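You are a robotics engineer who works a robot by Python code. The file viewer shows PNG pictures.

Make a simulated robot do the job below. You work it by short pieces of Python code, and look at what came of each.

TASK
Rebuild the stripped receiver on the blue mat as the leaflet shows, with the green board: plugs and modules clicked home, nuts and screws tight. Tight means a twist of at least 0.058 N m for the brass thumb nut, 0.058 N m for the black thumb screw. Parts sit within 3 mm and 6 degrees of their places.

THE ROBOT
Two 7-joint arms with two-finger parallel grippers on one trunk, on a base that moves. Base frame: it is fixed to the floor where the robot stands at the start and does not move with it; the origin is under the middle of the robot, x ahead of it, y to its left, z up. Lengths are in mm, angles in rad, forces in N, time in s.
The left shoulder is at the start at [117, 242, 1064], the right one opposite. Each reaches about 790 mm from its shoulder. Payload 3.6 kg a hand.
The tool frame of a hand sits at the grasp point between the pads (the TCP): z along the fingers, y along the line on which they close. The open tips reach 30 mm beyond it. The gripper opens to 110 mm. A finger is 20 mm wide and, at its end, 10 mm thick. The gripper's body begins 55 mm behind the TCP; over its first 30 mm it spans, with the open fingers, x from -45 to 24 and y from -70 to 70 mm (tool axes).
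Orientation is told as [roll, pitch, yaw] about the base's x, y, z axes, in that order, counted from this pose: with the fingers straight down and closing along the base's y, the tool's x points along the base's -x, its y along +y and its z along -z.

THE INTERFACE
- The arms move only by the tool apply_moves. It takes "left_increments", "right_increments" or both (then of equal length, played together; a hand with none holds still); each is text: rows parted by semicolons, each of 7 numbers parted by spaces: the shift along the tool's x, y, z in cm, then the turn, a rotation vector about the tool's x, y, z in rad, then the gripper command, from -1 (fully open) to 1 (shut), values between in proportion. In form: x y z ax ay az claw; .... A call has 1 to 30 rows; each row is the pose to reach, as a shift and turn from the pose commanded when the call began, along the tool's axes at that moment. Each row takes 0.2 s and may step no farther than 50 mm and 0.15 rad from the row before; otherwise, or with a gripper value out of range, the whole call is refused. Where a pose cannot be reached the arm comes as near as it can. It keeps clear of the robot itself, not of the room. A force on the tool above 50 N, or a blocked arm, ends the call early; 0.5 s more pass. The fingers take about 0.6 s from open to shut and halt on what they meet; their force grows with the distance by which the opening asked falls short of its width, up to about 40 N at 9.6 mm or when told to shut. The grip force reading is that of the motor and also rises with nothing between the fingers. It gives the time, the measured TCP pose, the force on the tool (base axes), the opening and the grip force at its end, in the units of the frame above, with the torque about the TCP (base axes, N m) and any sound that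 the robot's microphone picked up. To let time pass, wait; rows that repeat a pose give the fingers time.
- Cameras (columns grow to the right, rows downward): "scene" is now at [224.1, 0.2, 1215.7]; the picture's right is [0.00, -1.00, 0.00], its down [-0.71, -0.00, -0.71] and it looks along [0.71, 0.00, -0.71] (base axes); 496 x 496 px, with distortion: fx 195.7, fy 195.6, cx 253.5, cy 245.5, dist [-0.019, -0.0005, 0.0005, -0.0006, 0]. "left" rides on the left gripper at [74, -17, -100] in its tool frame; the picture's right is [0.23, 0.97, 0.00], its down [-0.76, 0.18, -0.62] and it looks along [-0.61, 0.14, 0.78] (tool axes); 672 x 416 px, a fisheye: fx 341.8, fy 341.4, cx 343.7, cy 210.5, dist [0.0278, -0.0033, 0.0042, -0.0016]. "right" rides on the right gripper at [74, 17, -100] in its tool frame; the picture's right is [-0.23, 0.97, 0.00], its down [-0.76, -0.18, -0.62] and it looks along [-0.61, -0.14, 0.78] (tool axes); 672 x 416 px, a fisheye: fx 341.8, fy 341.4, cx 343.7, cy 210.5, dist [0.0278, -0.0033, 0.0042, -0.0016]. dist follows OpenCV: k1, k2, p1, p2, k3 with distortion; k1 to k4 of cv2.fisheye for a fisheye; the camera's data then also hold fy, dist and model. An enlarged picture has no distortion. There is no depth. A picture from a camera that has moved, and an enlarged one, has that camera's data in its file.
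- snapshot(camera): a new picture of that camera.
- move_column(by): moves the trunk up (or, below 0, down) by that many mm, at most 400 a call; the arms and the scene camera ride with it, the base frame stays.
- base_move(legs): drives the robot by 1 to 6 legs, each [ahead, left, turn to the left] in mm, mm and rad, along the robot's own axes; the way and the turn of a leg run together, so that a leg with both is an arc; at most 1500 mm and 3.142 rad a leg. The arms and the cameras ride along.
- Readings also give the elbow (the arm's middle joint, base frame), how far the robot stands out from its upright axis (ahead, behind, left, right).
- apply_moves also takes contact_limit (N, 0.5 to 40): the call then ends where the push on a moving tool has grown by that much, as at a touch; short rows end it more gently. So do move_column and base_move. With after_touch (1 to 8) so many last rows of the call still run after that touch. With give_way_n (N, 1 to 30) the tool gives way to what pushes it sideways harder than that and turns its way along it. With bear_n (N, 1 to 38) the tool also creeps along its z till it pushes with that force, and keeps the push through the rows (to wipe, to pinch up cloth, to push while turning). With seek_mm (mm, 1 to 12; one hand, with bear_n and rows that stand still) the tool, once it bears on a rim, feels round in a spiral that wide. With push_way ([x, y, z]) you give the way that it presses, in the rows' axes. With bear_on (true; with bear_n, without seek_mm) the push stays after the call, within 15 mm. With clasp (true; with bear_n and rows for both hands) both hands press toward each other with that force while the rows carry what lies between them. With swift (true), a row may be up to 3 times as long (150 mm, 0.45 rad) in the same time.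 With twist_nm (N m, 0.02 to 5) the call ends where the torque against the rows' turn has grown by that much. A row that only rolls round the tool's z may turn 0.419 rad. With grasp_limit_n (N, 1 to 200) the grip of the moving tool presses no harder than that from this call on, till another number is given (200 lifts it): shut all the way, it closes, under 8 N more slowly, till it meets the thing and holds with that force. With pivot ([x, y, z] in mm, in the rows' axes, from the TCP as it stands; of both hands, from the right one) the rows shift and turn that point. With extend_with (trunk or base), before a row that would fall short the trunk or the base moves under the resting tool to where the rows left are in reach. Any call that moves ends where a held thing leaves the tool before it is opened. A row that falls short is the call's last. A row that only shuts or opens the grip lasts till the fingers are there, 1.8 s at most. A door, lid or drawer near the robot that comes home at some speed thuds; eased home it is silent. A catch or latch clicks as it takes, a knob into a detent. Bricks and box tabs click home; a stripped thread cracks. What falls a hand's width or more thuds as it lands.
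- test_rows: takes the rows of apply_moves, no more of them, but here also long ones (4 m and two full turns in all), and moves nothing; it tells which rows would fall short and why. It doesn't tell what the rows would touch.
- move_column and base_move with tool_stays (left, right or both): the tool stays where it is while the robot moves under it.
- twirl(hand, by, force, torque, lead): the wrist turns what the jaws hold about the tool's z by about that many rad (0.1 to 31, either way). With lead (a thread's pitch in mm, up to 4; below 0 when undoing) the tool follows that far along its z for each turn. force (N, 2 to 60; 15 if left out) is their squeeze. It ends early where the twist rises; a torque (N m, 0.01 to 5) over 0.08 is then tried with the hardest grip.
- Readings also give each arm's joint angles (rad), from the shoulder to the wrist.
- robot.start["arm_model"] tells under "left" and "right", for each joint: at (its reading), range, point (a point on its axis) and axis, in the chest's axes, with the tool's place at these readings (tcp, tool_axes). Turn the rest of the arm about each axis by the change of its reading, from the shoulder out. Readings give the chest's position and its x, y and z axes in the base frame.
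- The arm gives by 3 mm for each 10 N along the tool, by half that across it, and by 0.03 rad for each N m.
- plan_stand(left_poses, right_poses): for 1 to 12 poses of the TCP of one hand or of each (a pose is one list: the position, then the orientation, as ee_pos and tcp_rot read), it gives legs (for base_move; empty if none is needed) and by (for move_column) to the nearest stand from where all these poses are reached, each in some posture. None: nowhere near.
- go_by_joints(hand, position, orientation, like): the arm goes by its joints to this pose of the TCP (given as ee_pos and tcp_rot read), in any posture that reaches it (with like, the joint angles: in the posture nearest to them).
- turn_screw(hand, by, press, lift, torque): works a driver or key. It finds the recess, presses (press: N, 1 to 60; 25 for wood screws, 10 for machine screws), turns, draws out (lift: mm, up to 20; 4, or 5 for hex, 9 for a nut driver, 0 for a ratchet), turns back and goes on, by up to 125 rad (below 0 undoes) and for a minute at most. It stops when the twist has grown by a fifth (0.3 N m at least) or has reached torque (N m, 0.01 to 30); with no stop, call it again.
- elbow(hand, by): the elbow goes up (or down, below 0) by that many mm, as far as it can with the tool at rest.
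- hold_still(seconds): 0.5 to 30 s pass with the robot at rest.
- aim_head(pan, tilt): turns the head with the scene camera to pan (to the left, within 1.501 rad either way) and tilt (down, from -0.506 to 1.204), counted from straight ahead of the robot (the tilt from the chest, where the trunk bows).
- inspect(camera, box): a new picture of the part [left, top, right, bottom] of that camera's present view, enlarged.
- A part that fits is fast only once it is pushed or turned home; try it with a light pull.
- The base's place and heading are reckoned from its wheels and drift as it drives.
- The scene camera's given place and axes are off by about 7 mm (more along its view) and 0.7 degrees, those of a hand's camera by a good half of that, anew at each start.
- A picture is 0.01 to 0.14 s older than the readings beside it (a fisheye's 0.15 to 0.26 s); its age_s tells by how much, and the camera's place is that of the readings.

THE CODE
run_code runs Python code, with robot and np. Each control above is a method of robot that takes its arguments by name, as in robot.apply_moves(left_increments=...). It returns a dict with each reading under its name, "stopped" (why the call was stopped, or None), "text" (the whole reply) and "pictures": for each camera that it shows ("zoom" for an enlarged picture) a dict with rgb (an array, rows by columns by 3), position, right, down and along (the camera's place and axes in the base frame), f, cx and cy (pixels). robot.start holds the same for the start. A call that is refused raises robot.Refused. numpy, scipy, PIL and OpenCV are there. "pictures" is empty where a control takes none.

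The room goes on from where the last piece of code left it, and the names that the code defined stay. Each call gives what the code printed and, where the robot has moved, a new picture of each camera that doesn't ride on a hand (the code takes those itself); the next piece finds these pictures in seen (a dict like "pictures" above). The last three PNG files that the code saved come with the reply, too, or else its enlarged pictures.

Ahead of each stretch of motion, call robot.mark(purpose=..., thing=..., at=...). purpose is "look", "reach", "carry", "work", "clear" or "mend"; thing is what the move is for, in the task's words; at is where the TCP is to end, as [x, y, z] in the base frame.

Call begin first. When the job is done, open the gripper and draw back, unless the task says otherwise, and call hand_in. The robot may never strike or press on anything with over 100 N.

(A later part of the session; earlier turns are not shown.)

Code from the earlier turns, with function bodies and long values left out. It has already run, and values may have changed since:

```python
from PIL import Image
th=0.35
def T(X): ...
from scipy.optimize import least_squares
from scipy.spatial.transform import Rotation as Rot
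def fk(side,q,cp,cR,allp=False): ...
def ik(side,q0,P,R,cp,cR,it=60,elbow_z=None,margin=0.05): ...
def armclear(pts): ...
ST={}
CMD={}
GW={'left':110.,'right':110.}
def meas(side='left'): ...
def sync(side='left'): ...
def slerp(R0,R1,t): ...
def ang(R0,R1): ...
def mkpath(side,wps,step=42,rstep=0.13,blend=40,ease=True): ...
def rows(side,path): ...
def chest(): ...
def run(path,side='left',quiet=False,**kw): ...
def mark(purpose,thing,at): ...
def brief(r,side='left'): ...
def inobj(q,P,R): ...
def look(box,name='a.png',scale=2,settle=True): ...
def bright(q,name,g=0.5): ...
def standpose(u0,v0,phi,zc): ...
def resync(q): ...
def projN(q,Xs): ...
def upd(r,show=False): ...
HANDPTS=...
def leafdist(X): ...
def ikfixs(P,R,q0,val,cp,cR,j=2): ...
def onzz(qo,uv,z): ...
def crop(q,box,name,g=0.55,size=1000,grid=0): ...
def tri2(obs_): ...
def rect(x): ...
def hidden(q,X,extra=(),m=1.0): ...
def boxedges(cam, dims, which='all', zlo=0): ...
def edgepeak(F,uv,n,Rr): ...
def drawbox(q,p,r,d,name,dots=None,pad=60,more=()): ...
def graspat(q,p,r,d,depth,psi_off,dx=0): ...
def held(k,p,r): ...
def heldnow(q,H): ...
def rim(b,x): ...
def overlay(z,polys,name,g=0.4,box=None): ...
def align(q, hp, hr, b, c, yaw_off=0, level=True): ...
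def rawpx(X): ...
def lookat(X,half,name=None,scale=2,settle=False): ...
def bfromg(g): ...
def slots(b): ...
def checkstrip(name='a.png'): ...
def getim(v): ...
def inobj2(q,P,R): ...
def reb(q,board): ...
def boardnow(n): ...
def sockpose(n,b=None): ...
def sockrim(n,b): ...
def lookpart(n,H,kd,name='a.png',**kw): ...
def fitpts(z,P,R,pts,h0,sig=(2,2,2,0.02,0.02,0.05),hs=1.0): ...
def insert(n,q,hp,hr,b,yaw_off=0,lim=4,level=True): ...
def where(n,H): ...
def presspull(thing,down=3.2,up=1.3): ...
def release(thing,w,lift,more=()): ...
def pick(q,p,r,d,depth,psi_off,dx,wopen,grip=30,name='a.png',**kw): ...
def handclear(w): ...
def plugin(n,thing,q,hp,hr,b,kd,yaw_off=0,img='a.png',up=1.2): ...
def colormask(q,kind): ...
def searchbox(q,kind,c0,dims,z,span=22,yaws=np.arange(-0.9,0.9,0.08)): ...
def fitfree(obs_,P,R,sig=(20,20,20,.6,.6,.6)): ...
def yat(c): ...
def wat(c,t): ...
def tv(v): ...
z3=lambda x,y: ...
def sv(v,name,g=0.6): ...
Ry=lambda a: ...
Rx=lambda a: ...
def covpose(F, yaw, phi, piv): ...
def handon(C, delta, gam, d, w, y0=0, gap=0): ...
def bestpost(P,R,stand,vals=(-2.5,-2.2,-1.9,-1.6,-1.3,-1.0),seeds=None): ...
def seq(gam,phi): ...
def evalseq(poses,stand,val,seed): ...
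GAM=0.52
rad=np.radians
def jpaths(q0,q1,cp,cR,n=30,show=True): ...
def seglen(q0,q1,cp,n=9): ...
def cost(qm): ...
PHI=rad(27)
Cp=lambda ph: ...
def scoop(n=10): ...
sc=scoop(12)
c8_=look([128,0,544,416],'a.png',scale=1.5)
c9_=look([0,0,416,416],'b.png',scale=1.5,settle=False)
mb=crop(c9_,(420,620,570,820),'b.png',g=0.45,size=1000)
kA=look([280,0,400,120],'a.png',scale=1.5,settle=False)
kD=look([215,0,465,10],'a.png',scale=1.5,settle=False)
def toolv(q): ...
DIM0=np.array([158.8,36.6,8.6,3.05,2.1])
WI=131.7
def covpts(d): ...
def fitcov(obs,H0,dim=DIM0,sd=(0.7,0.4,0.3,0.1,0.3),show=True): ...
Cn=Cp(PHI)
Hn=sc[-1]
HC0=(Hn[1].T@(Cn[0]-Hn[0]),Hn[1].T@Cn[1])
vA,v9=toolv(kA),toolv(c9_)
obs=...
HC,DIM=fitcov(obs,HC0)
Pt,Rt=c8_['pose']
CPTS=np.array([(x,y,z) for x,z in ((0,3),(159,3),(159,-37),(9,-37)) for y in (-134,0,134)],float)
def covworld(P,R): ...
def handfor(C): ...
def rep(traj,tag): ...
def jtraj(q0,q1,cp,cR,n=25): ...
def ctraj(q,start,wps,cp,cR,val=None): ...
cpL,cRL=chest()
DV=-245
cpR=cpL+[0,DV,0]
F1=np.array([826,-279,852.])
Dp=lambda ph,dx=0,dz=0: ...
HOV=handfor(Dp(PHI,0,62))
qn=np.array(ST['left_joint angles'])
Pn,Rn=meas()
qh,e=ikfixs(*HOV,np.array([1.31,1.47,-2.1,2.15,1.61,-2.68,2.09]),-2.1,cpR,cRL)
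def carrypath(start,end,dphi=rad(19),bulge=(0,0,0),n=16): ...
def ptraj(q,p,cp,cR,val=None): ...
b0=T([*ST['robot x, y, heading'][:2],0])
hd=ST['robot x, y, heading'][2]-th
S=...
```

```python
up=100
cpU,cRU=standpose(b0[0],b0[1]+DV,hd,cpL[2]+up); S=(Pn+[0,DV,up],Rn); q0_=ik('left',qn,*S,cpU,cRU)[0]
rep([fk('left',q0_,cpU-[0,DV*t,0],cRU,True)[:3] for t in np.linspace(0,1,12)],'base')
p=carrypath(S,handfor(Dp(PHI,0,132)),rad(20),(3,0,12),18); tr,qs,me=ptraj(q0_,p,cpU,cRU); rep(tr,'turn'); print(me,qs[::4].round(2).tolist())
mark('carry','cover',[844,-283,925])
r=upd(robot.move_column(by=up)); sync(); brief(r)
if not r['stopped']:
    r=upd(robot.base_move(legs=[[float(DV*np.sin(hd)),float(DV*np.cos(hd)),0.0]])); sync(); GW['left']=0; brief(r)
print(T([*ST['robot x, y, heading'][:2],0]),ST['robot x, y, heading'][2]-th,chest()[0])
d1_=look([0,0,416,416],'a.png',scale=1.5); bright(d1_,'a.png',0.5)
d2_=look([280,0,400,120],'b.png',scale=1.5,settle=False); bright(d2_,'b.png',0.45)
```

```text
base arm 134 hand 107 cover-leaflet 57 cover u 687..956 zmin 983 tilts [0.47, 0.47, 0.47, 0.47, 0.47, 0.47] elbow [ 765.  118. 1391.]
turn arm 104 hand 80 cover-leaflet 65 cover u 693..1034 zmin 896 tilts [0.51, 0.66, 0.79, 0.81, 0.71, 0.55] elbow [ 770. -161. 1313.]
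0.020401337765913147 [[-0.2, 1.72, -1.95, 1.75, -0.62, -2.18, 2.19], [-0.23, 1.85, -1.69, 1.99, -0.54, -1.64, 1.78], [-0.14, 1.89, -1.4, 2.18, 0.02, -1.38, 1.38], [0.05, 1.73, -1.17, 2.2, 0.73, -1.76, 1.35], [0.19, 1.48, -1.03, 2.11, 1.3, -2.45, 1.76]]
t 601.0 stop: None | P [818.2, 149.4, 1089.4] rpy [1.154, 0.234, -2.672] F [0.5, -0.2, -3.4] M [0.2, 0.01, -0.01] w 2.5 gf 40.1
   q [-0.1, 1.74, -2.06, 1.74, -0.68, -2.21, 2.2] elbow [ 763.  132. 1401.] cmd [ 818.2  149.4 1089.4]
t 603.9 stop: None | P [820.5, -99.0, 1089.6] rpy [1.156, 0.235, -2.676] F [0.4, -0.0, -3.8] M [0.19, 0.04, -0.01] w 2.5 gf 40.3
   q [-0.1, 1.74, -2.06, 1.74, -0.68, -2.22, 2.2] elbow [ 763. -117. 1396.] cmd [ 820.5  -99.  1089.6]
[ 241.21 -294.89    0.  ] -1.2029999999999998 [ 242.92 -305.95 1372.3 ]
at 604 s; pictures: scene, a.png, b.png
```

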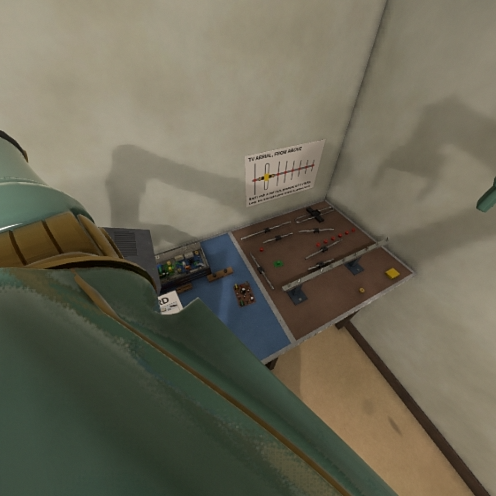

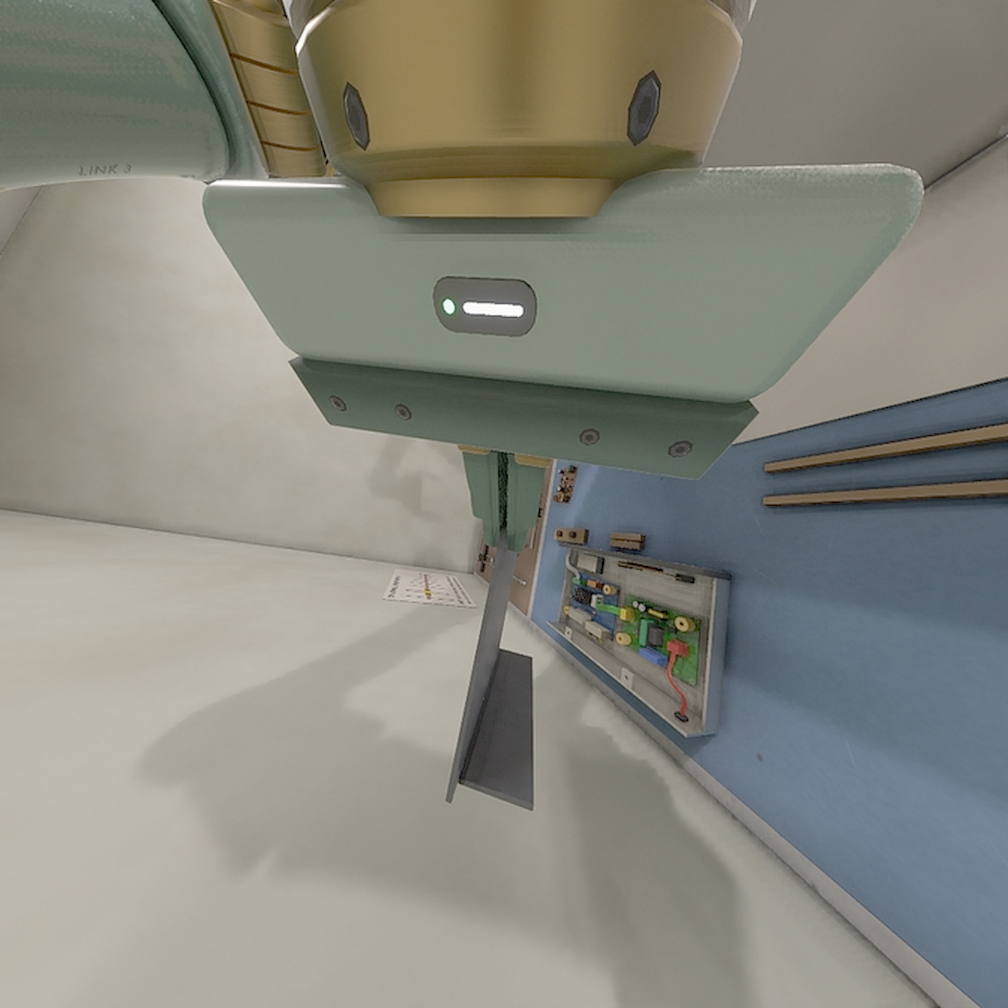

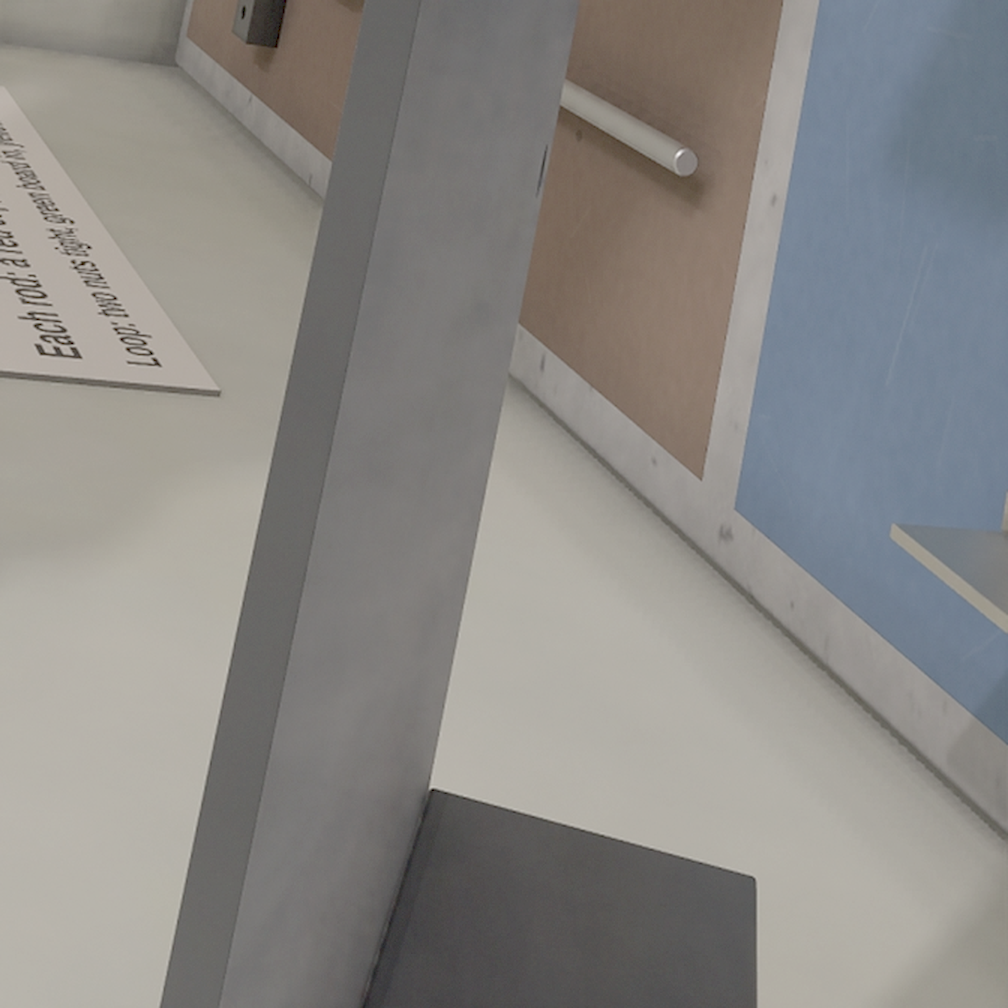

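```python
d3_=lookat([930,-265,840],100,'a.png',scale=1.5); bright(d3_,'a.png',0.6)
print('table edge',onzz(d2_,(512,378),800.2),onzz(d2_,(1005,838),800.2),onzz(d1_,(940,1003),800.2))
print('holes',onzz(d1_,(568,633),852),onzz(d1_,(626,677),852))
```

```text
table edge [1048.59 -716.26  800.2 ] [1048.19 -423.5   800.2 ] [1044.68  -39.38  800.2 ]
holes [ 973.93 -333.18  852.  ] [ 974.95 -214.28  852.  ]
at 604 s; pictures: a.png
```

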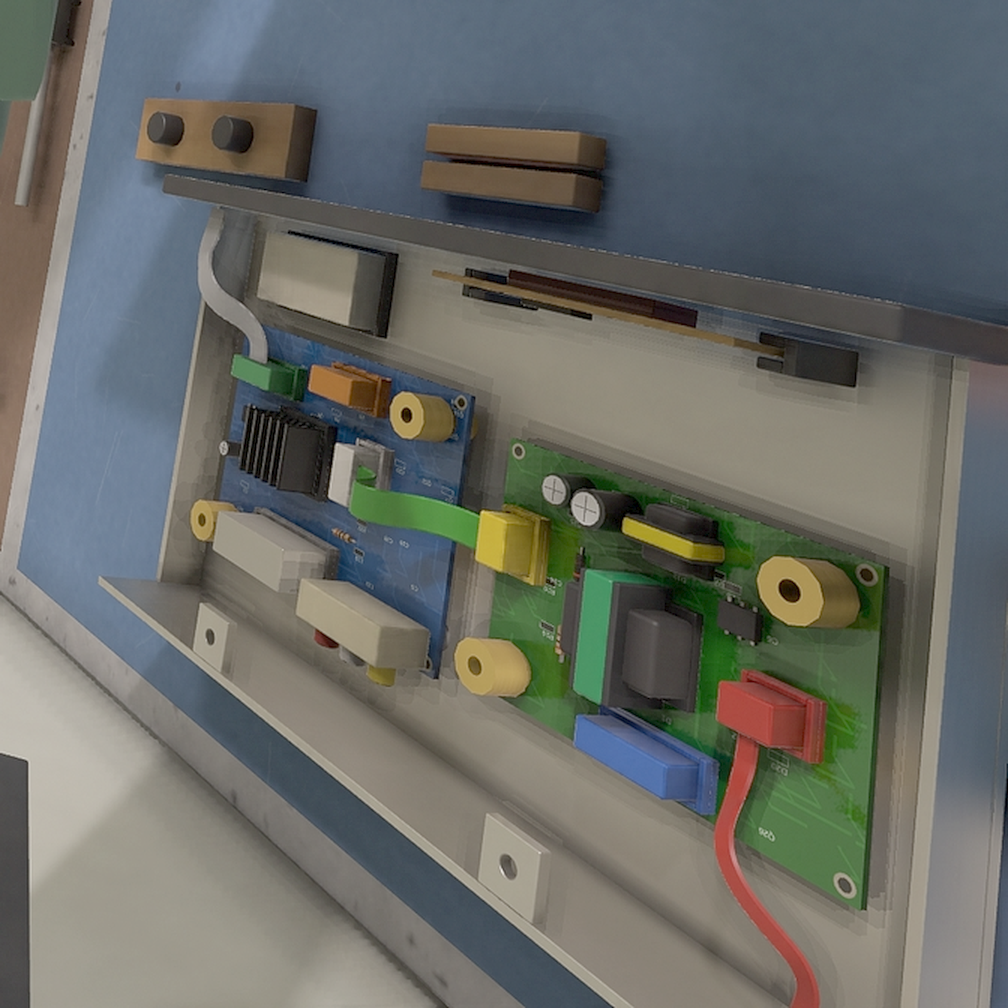

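```python
names=['Z1','Z2','Z3','Z4','Z5','z1','z2','z4','z5','Za','Zb','Zc','za','zb','Zd','Ze']
W_=Image.new('RGB',(1400,1400))
for i,n in enumerate(names):
    v=globals()[n]; W_.paste(Image.fromarray(np.asarray(v['rgb']).astype(np.uint8)).resize((350,350),Image.LANCZOS),(350*(i%4),350*(i//4)))
W_.save('a.png')
print('holes',onzz(d3_,(210,636),852),onzz(d3_,(508,866),852))
```

```text
holes [ 973.04 -334.83  852.  ] [ 975.13 -214.6   852.  ]
at 604 s; pictures: a.png
```

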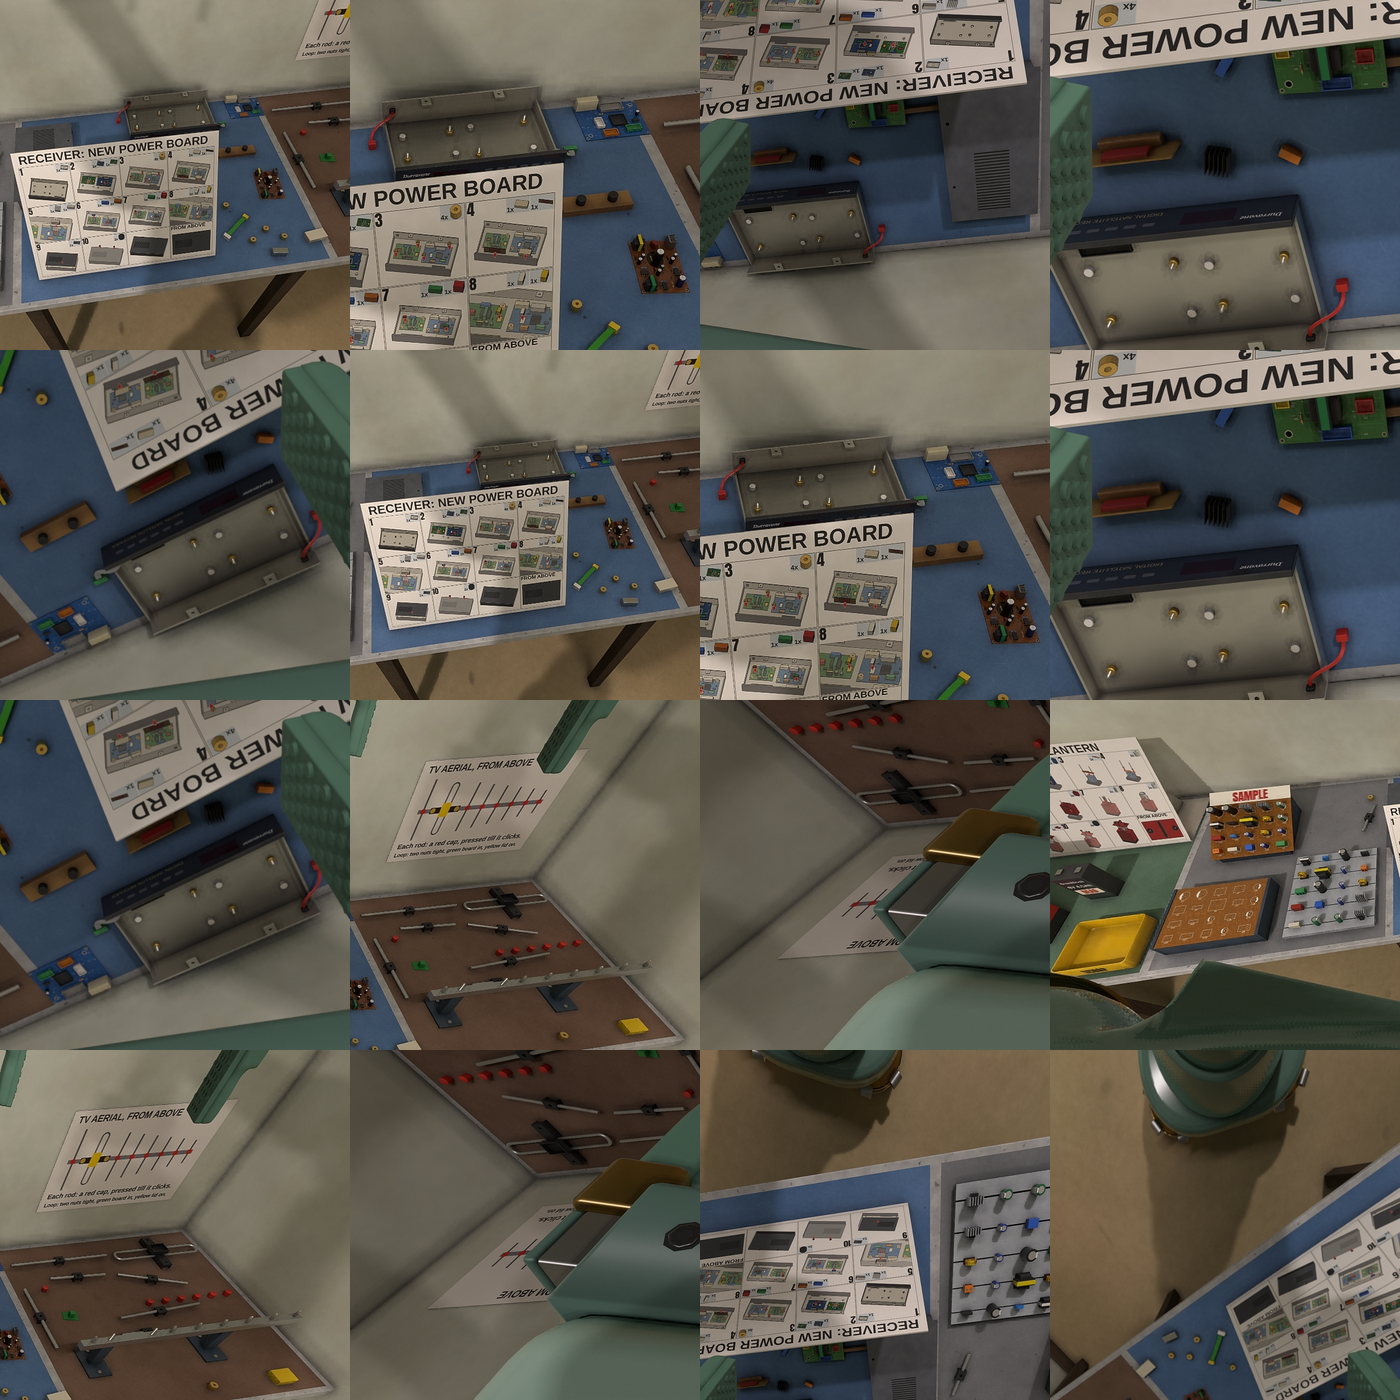

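```python
F1=np.array([824.8,-272.1,852.]); YAW1=-0.0174; Dp=lambda ph,dx=0,dz=0:covpose(F1+[dx,0,dz],YAW1,ph,(158.6,0,0))
resync(d1_); E=handfor(Dp(PHI,0,132)); p=carrypath(CMD['left'],E,rad(21),(2,0,12),22)
cpU,cRU=chest(); tr,qs,me=ptraj(np.array(ST['left_joint angles']),p,cpU,cRU); rep(tr,'turn')
t=robot.test_rows(left_increments=rows('left',p))['text']; print(t)
if t.strip()=='every row is in reach' and max(covworld(P,R)[:,0].max() for P,R,g in p)<1036:
    r=run(p)
    e1_=look([0,0,416,416],'a.png',scale=1.5); bright(e1_,'a.png',0.5)
```

```text
turn arm 102 hand 79 cover-leaflet 66 cover u 695..1033 zmin 892 tilts [0.51, 0.67, 0.82, 0.82, 0.67, 0.5] elbow [ 771. -154. 1312.]
every row is in reach
t 609.2 stop: None | P [843.5, -277.5, 1056.6] rpy [1.146, 0.227, -1.127] F [-0.3, 0.6, -3.6] M [-0.04, 0.21, 0.01] w 2.5 gf 39.4
   q [0.27, 1.45, -1.08, 2.11, 1.46, -2.62, 1.91] elbow [ 774. -152. 1311.] cmd [ 842.7 -276.3 1057.4]
at 610 s; pictures: scene, a.png
```

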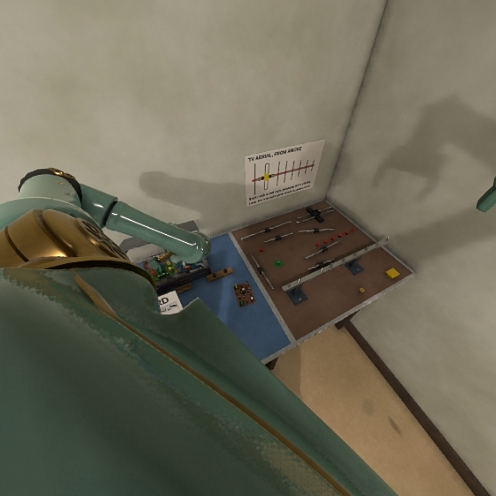

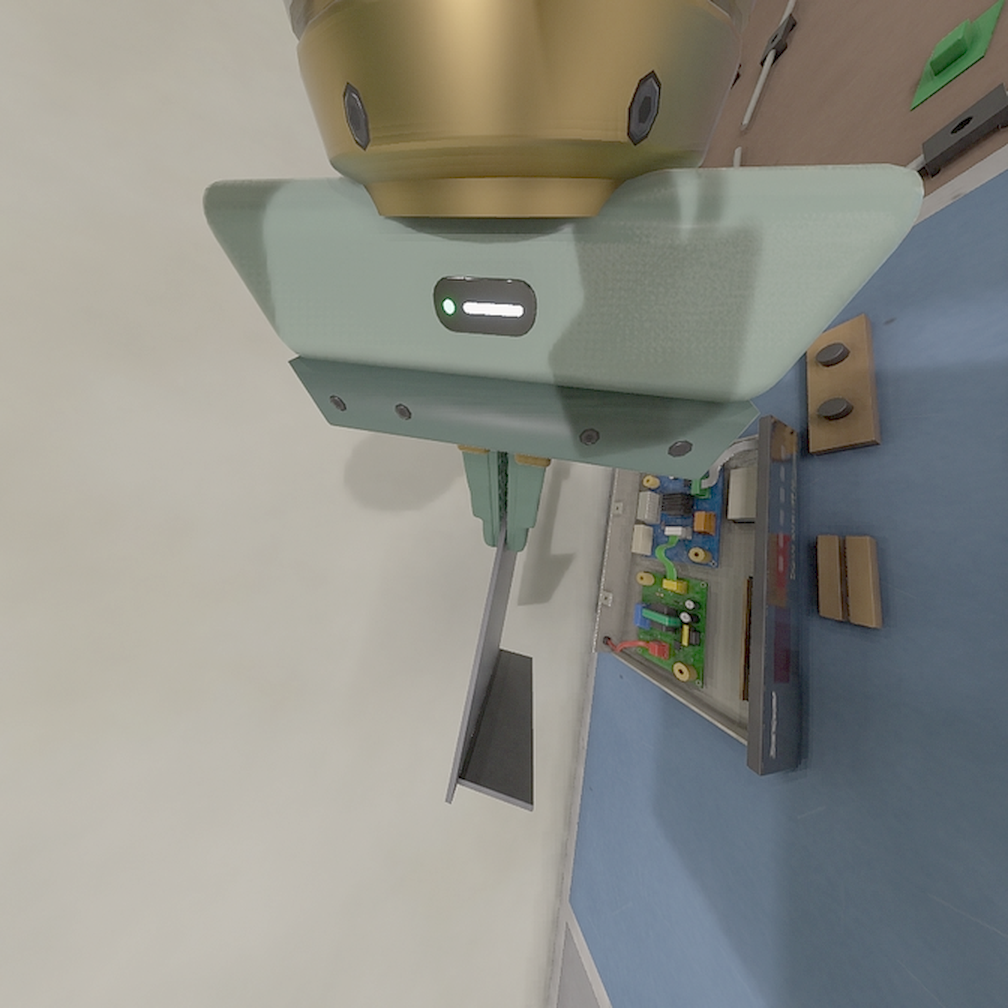

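```python
cpU,cRU=chest(); b0=T([*ST['robot x, y, heading'][:2],0]); hd=ST['robot x, y, heading'][2]-th
q_=np.array(ST['left_joint angles']); Pn,Rn=meas(); tr=[]
for dz in np.linspace(0,100,6):
    cp_,cR2=standpose(b0[0],b0[1],hd,cpU[2]-dz); q_,e,_,pts=ik('left',q_,Pn-[0,0,dz],Rn,cp_,cR2); tr.append((Pn-[0,0,dz],Rn,pts))
rep(tr,'down'); print(q_.round(2),[round(armclear(t[2])) for t in tr])
pl=[handfor(Dp(PHI,0,0))]+[handon(Dp(rad(a)),rad(b),GAM,c,40) for a,b,c in ((20,15,30),(12,33,28),(6,45,10),(0,52,-5))]
tr,qs,me=ptraj(q_,[(P,R,0) for P,R in pl],cp_,cR2); print([round(armclear(t[2])) for t in tr],qs.round(2).tolist())
e2_=lookat([900,-200,840],100,'a.png',scale=1.5); bright(e2_,'a.png',0.6)
```

```text
down arm 88 hand 75 cover-leaflet 206 cover u 829..986 zmin 849 tilts [0.47, 0.47, 0.47, 0.47, 0.47, 0.47] elbow [ 782. -169. 1220.]
[ 0.27  1.48 -1.08  2.16  1.46 -2.63  1.98] [120, 110, 101, 94, 90, 88]
[89, 99, 110, 114, 110] [[0.24, 1.41, -1.1, 2.07, 1.34, -2.55, 1.93], [0.25, 1.47, -1.09, 2.08, 1.29, -2.3, 1.68], [0.26, 1.48, -1.08, 2.04, 1.26, -2.07, 1.44], [0.27, 1.48, -1.06, 2.05, 1.31, -2.02, 1.34], [0.28, 1.44, -1.05, 2.04, 1.33, -2.06, 1.36]]
at 610 s; pictures: a.png
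```

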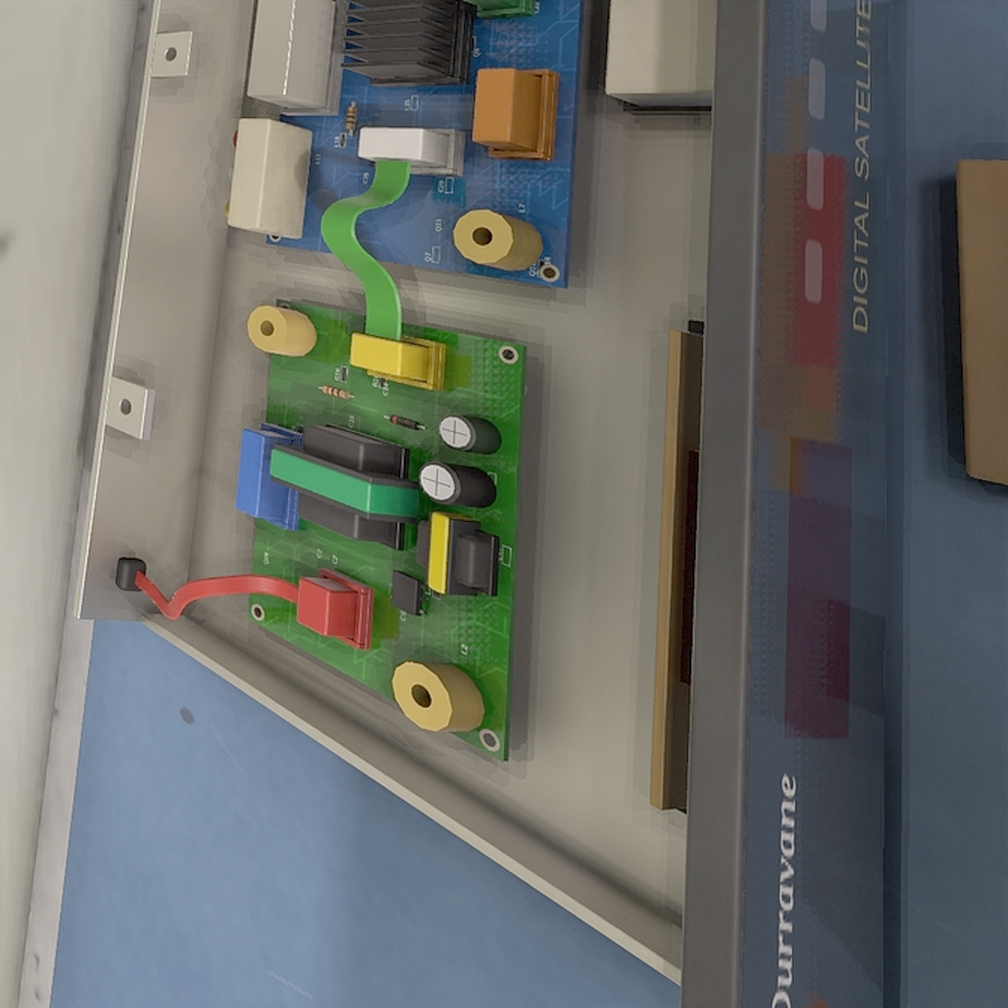

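```python
print('holes',onzz(e2_,(171,54),852),onzz(e2_,(126,406),852))
print('wire',tri2([(e2_,(171,612)),(d3_,(745,905))]),tri2([(e2_,(171,612)),(d3_,(725,860))]),tri2([(e2_,(171,612)),(d3_,(790,965))]))
r=upd(robot.move_column(by=-102)); sync(); GW['left']=0; brief(r)
f1_=look([0,0,416,416],'a.png',scale=1.5); bright(f1_,'a.png',0.5); resync(f1_)
f2_=look([215,0,465,250],'b.png',scale=1.5,settle=False); bright(f2_,'b.png',0.45)
f3_=look([250,0,370,120],'c.png',scale=1.5,settle=False); bright(f3_,'c.png',0.45)
```

```text
holes [ 971.75 -335.27  852.  ] [ 974.5  -215.56  852.  ]
wire (array([ 952.28, -162.43,  848.67]), [0.26, 0.26]) (array([ 945.52, -164.33,  854.26]), [1.08, 1.08]) (array([ 961.36, -158.86,  839.15]), [0.6, 0.6])
t 611.5 stop: None | P [841.8, -275.4, 955.7] rpy [1.153, 0.226, -1.127] F [-0.4, 0.0, -3.0] M [-0.02, 0.22, 0.01] w 2.5 gf 39.8
   q [0.16, 1.48, -0.97, 2.15, 1.44, -2.62, 1.95] elbow [ 778. -164. 1222.] cmd [ 841.8 -275.4  955.7]
at 612 s; pictures: scene, a.png, b.png, c.png
```

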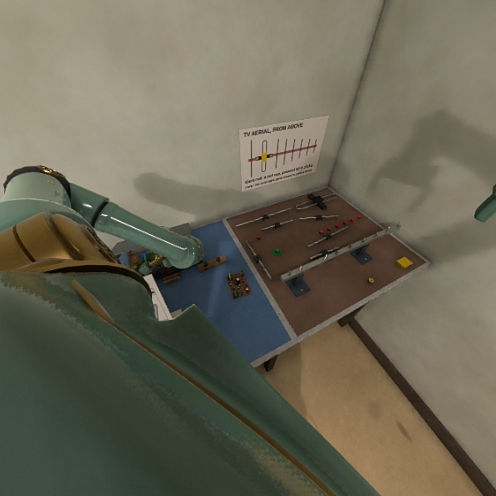

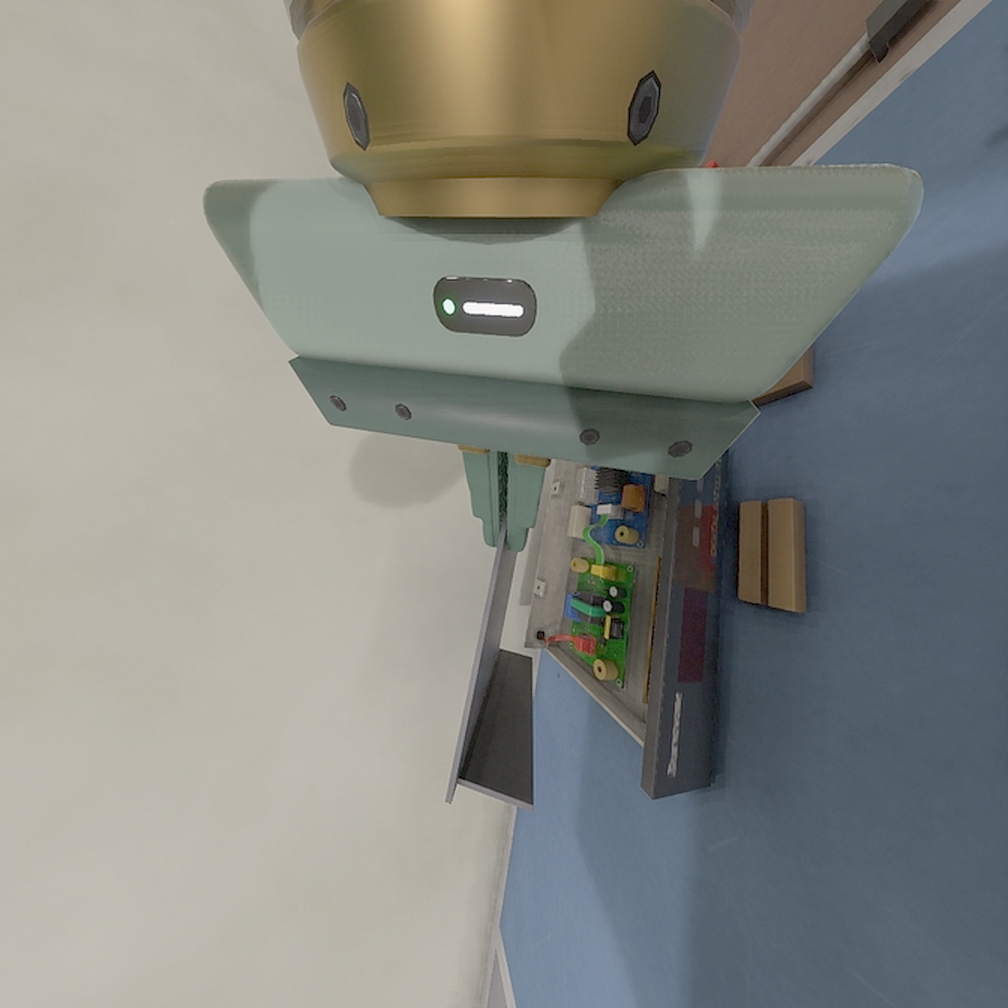

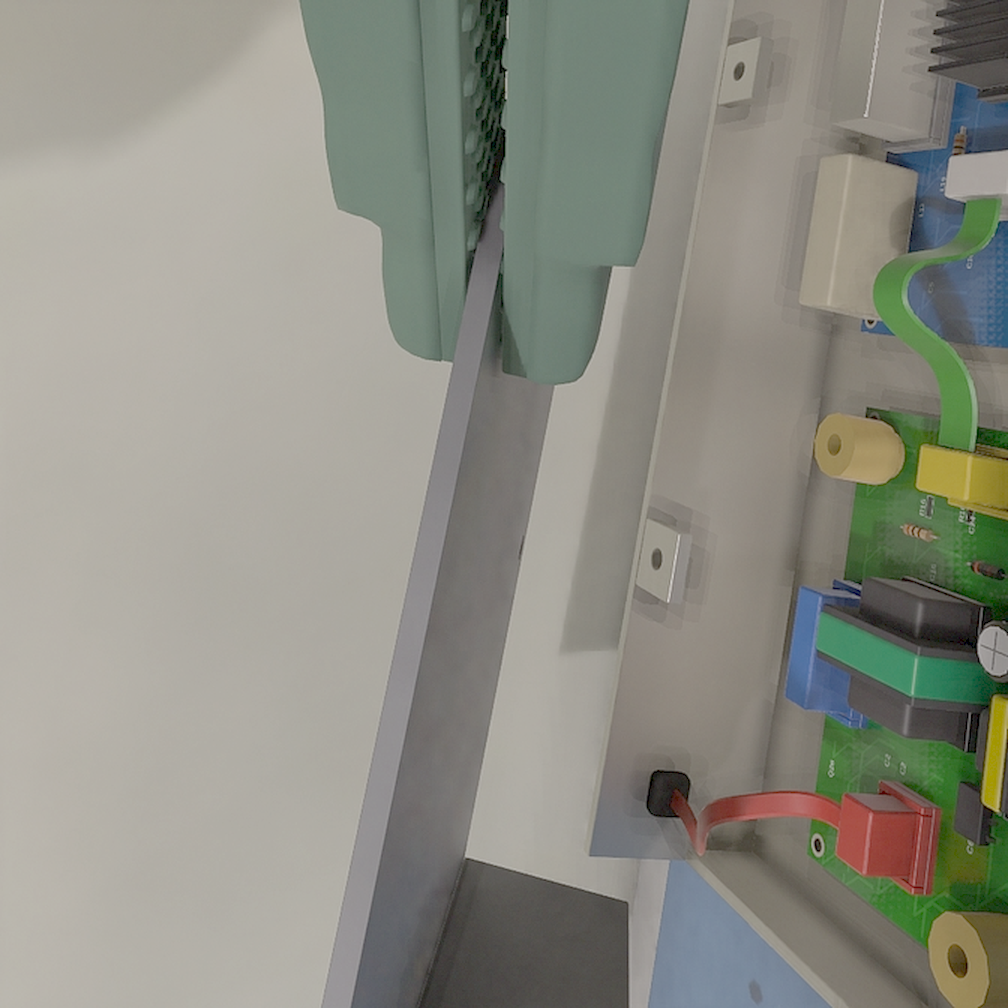

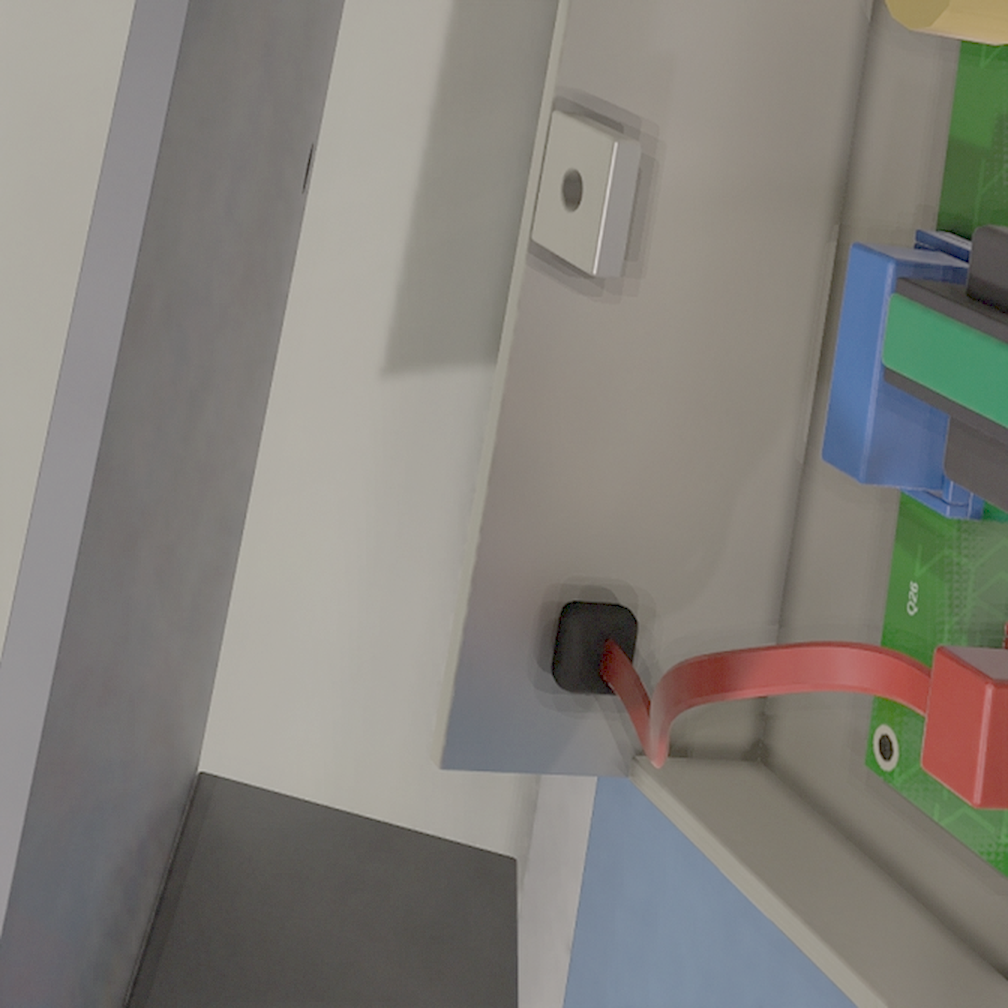

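```python
f4_=look([60,0,260,200],'a.png',scale=1.5,settle=False); bright(f4_,'a.png',0.5)
f5_=look([0,0,300,300],'b.png',scale=1.5,settle=False); bright(f5_,'b.png',0.5)
mf=crop(f1_,(620,720,740,820),'c.png',g=0.5,size=960)
```

```text
c.png origin (620, 720) scale 8.0
at 612 s; pictures: a.png, b.png, c.png
```

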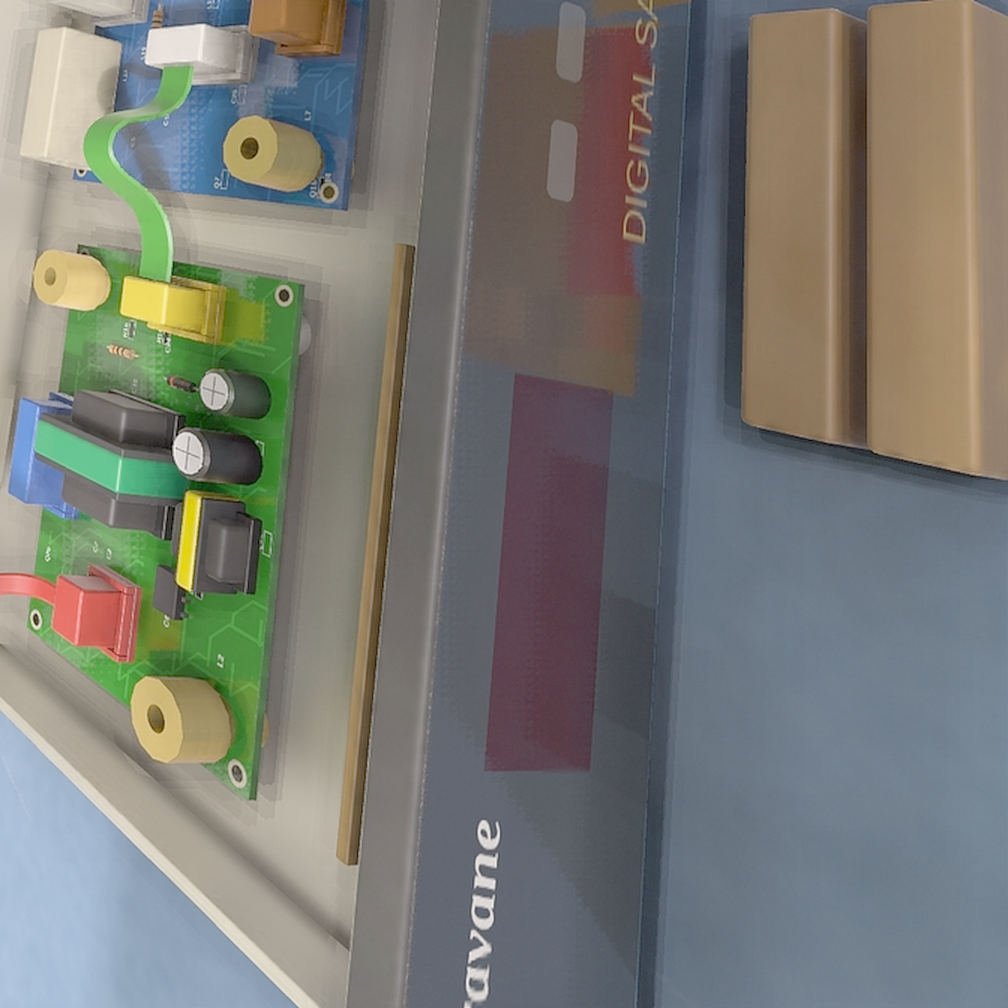

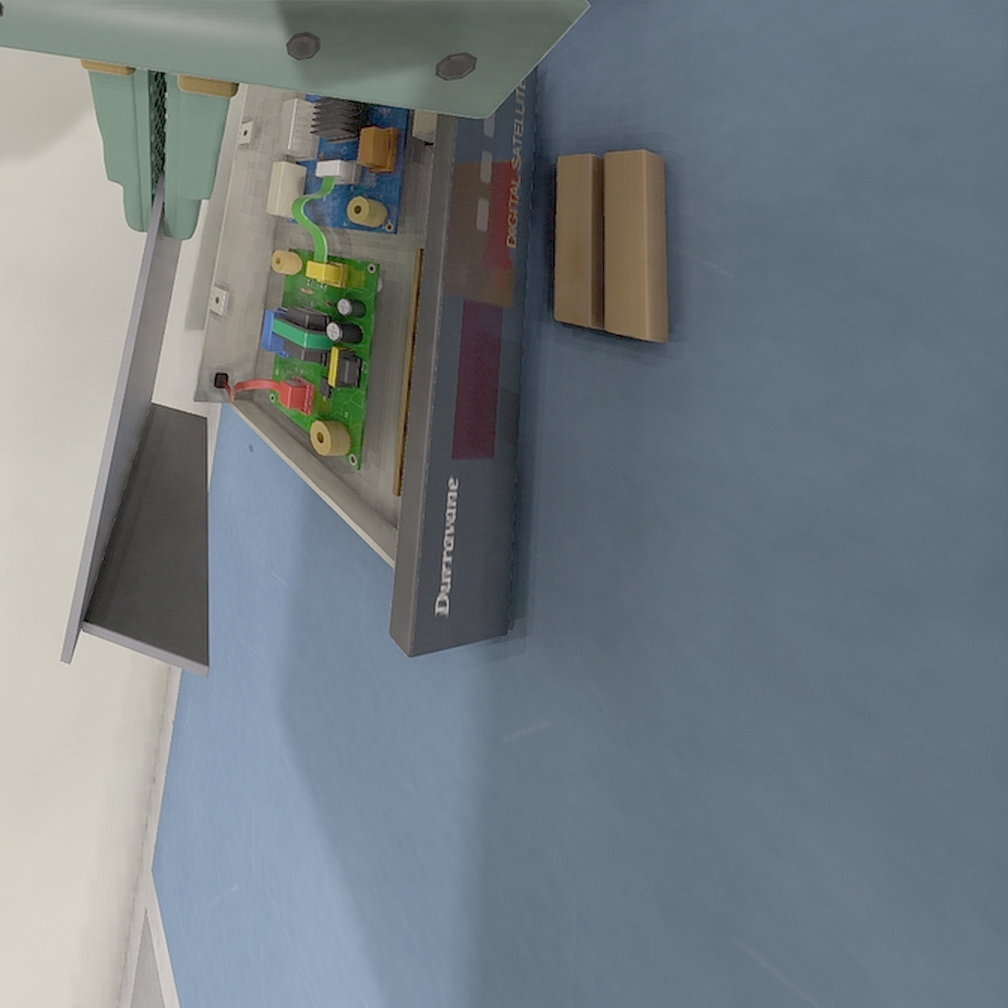

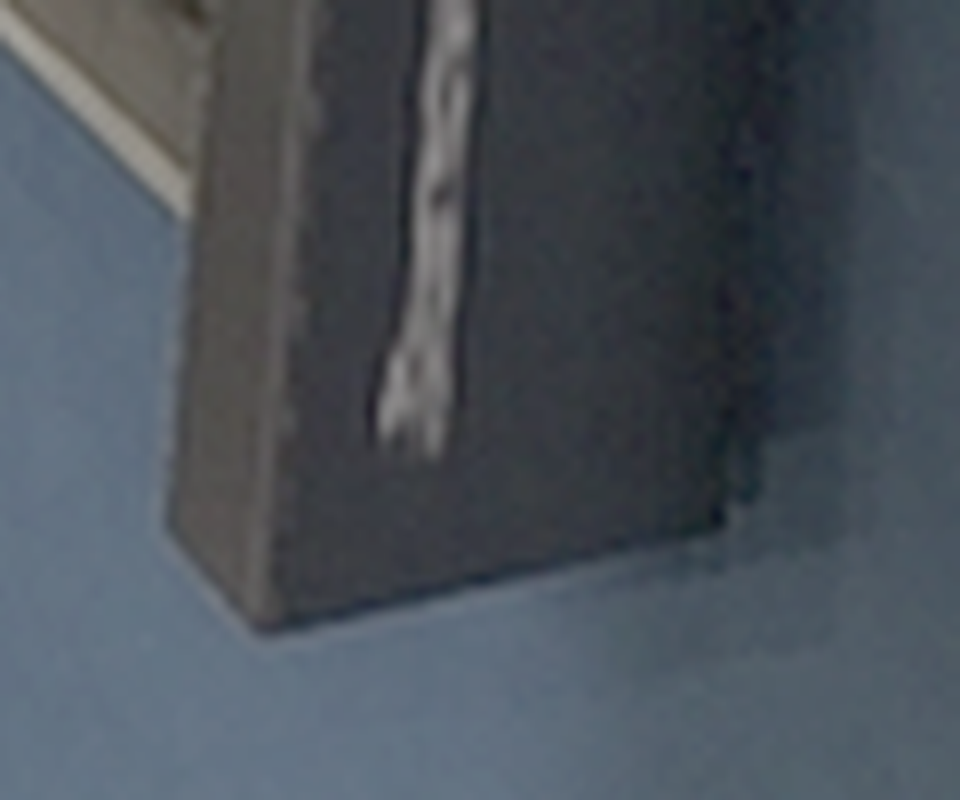

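```python
m5=crop(f5_,(40,590,240,700),'a.png',g=0.45,size=1200)
m6=crop(f5_,(370,540,540,680),'b.png',g=0.5,size=1020)
```

```text
a.png origin (40, 590) scale 6.0
b.png origin (370, 540) scale 6.0
at 612 s; pictures: a.png, b.png
```

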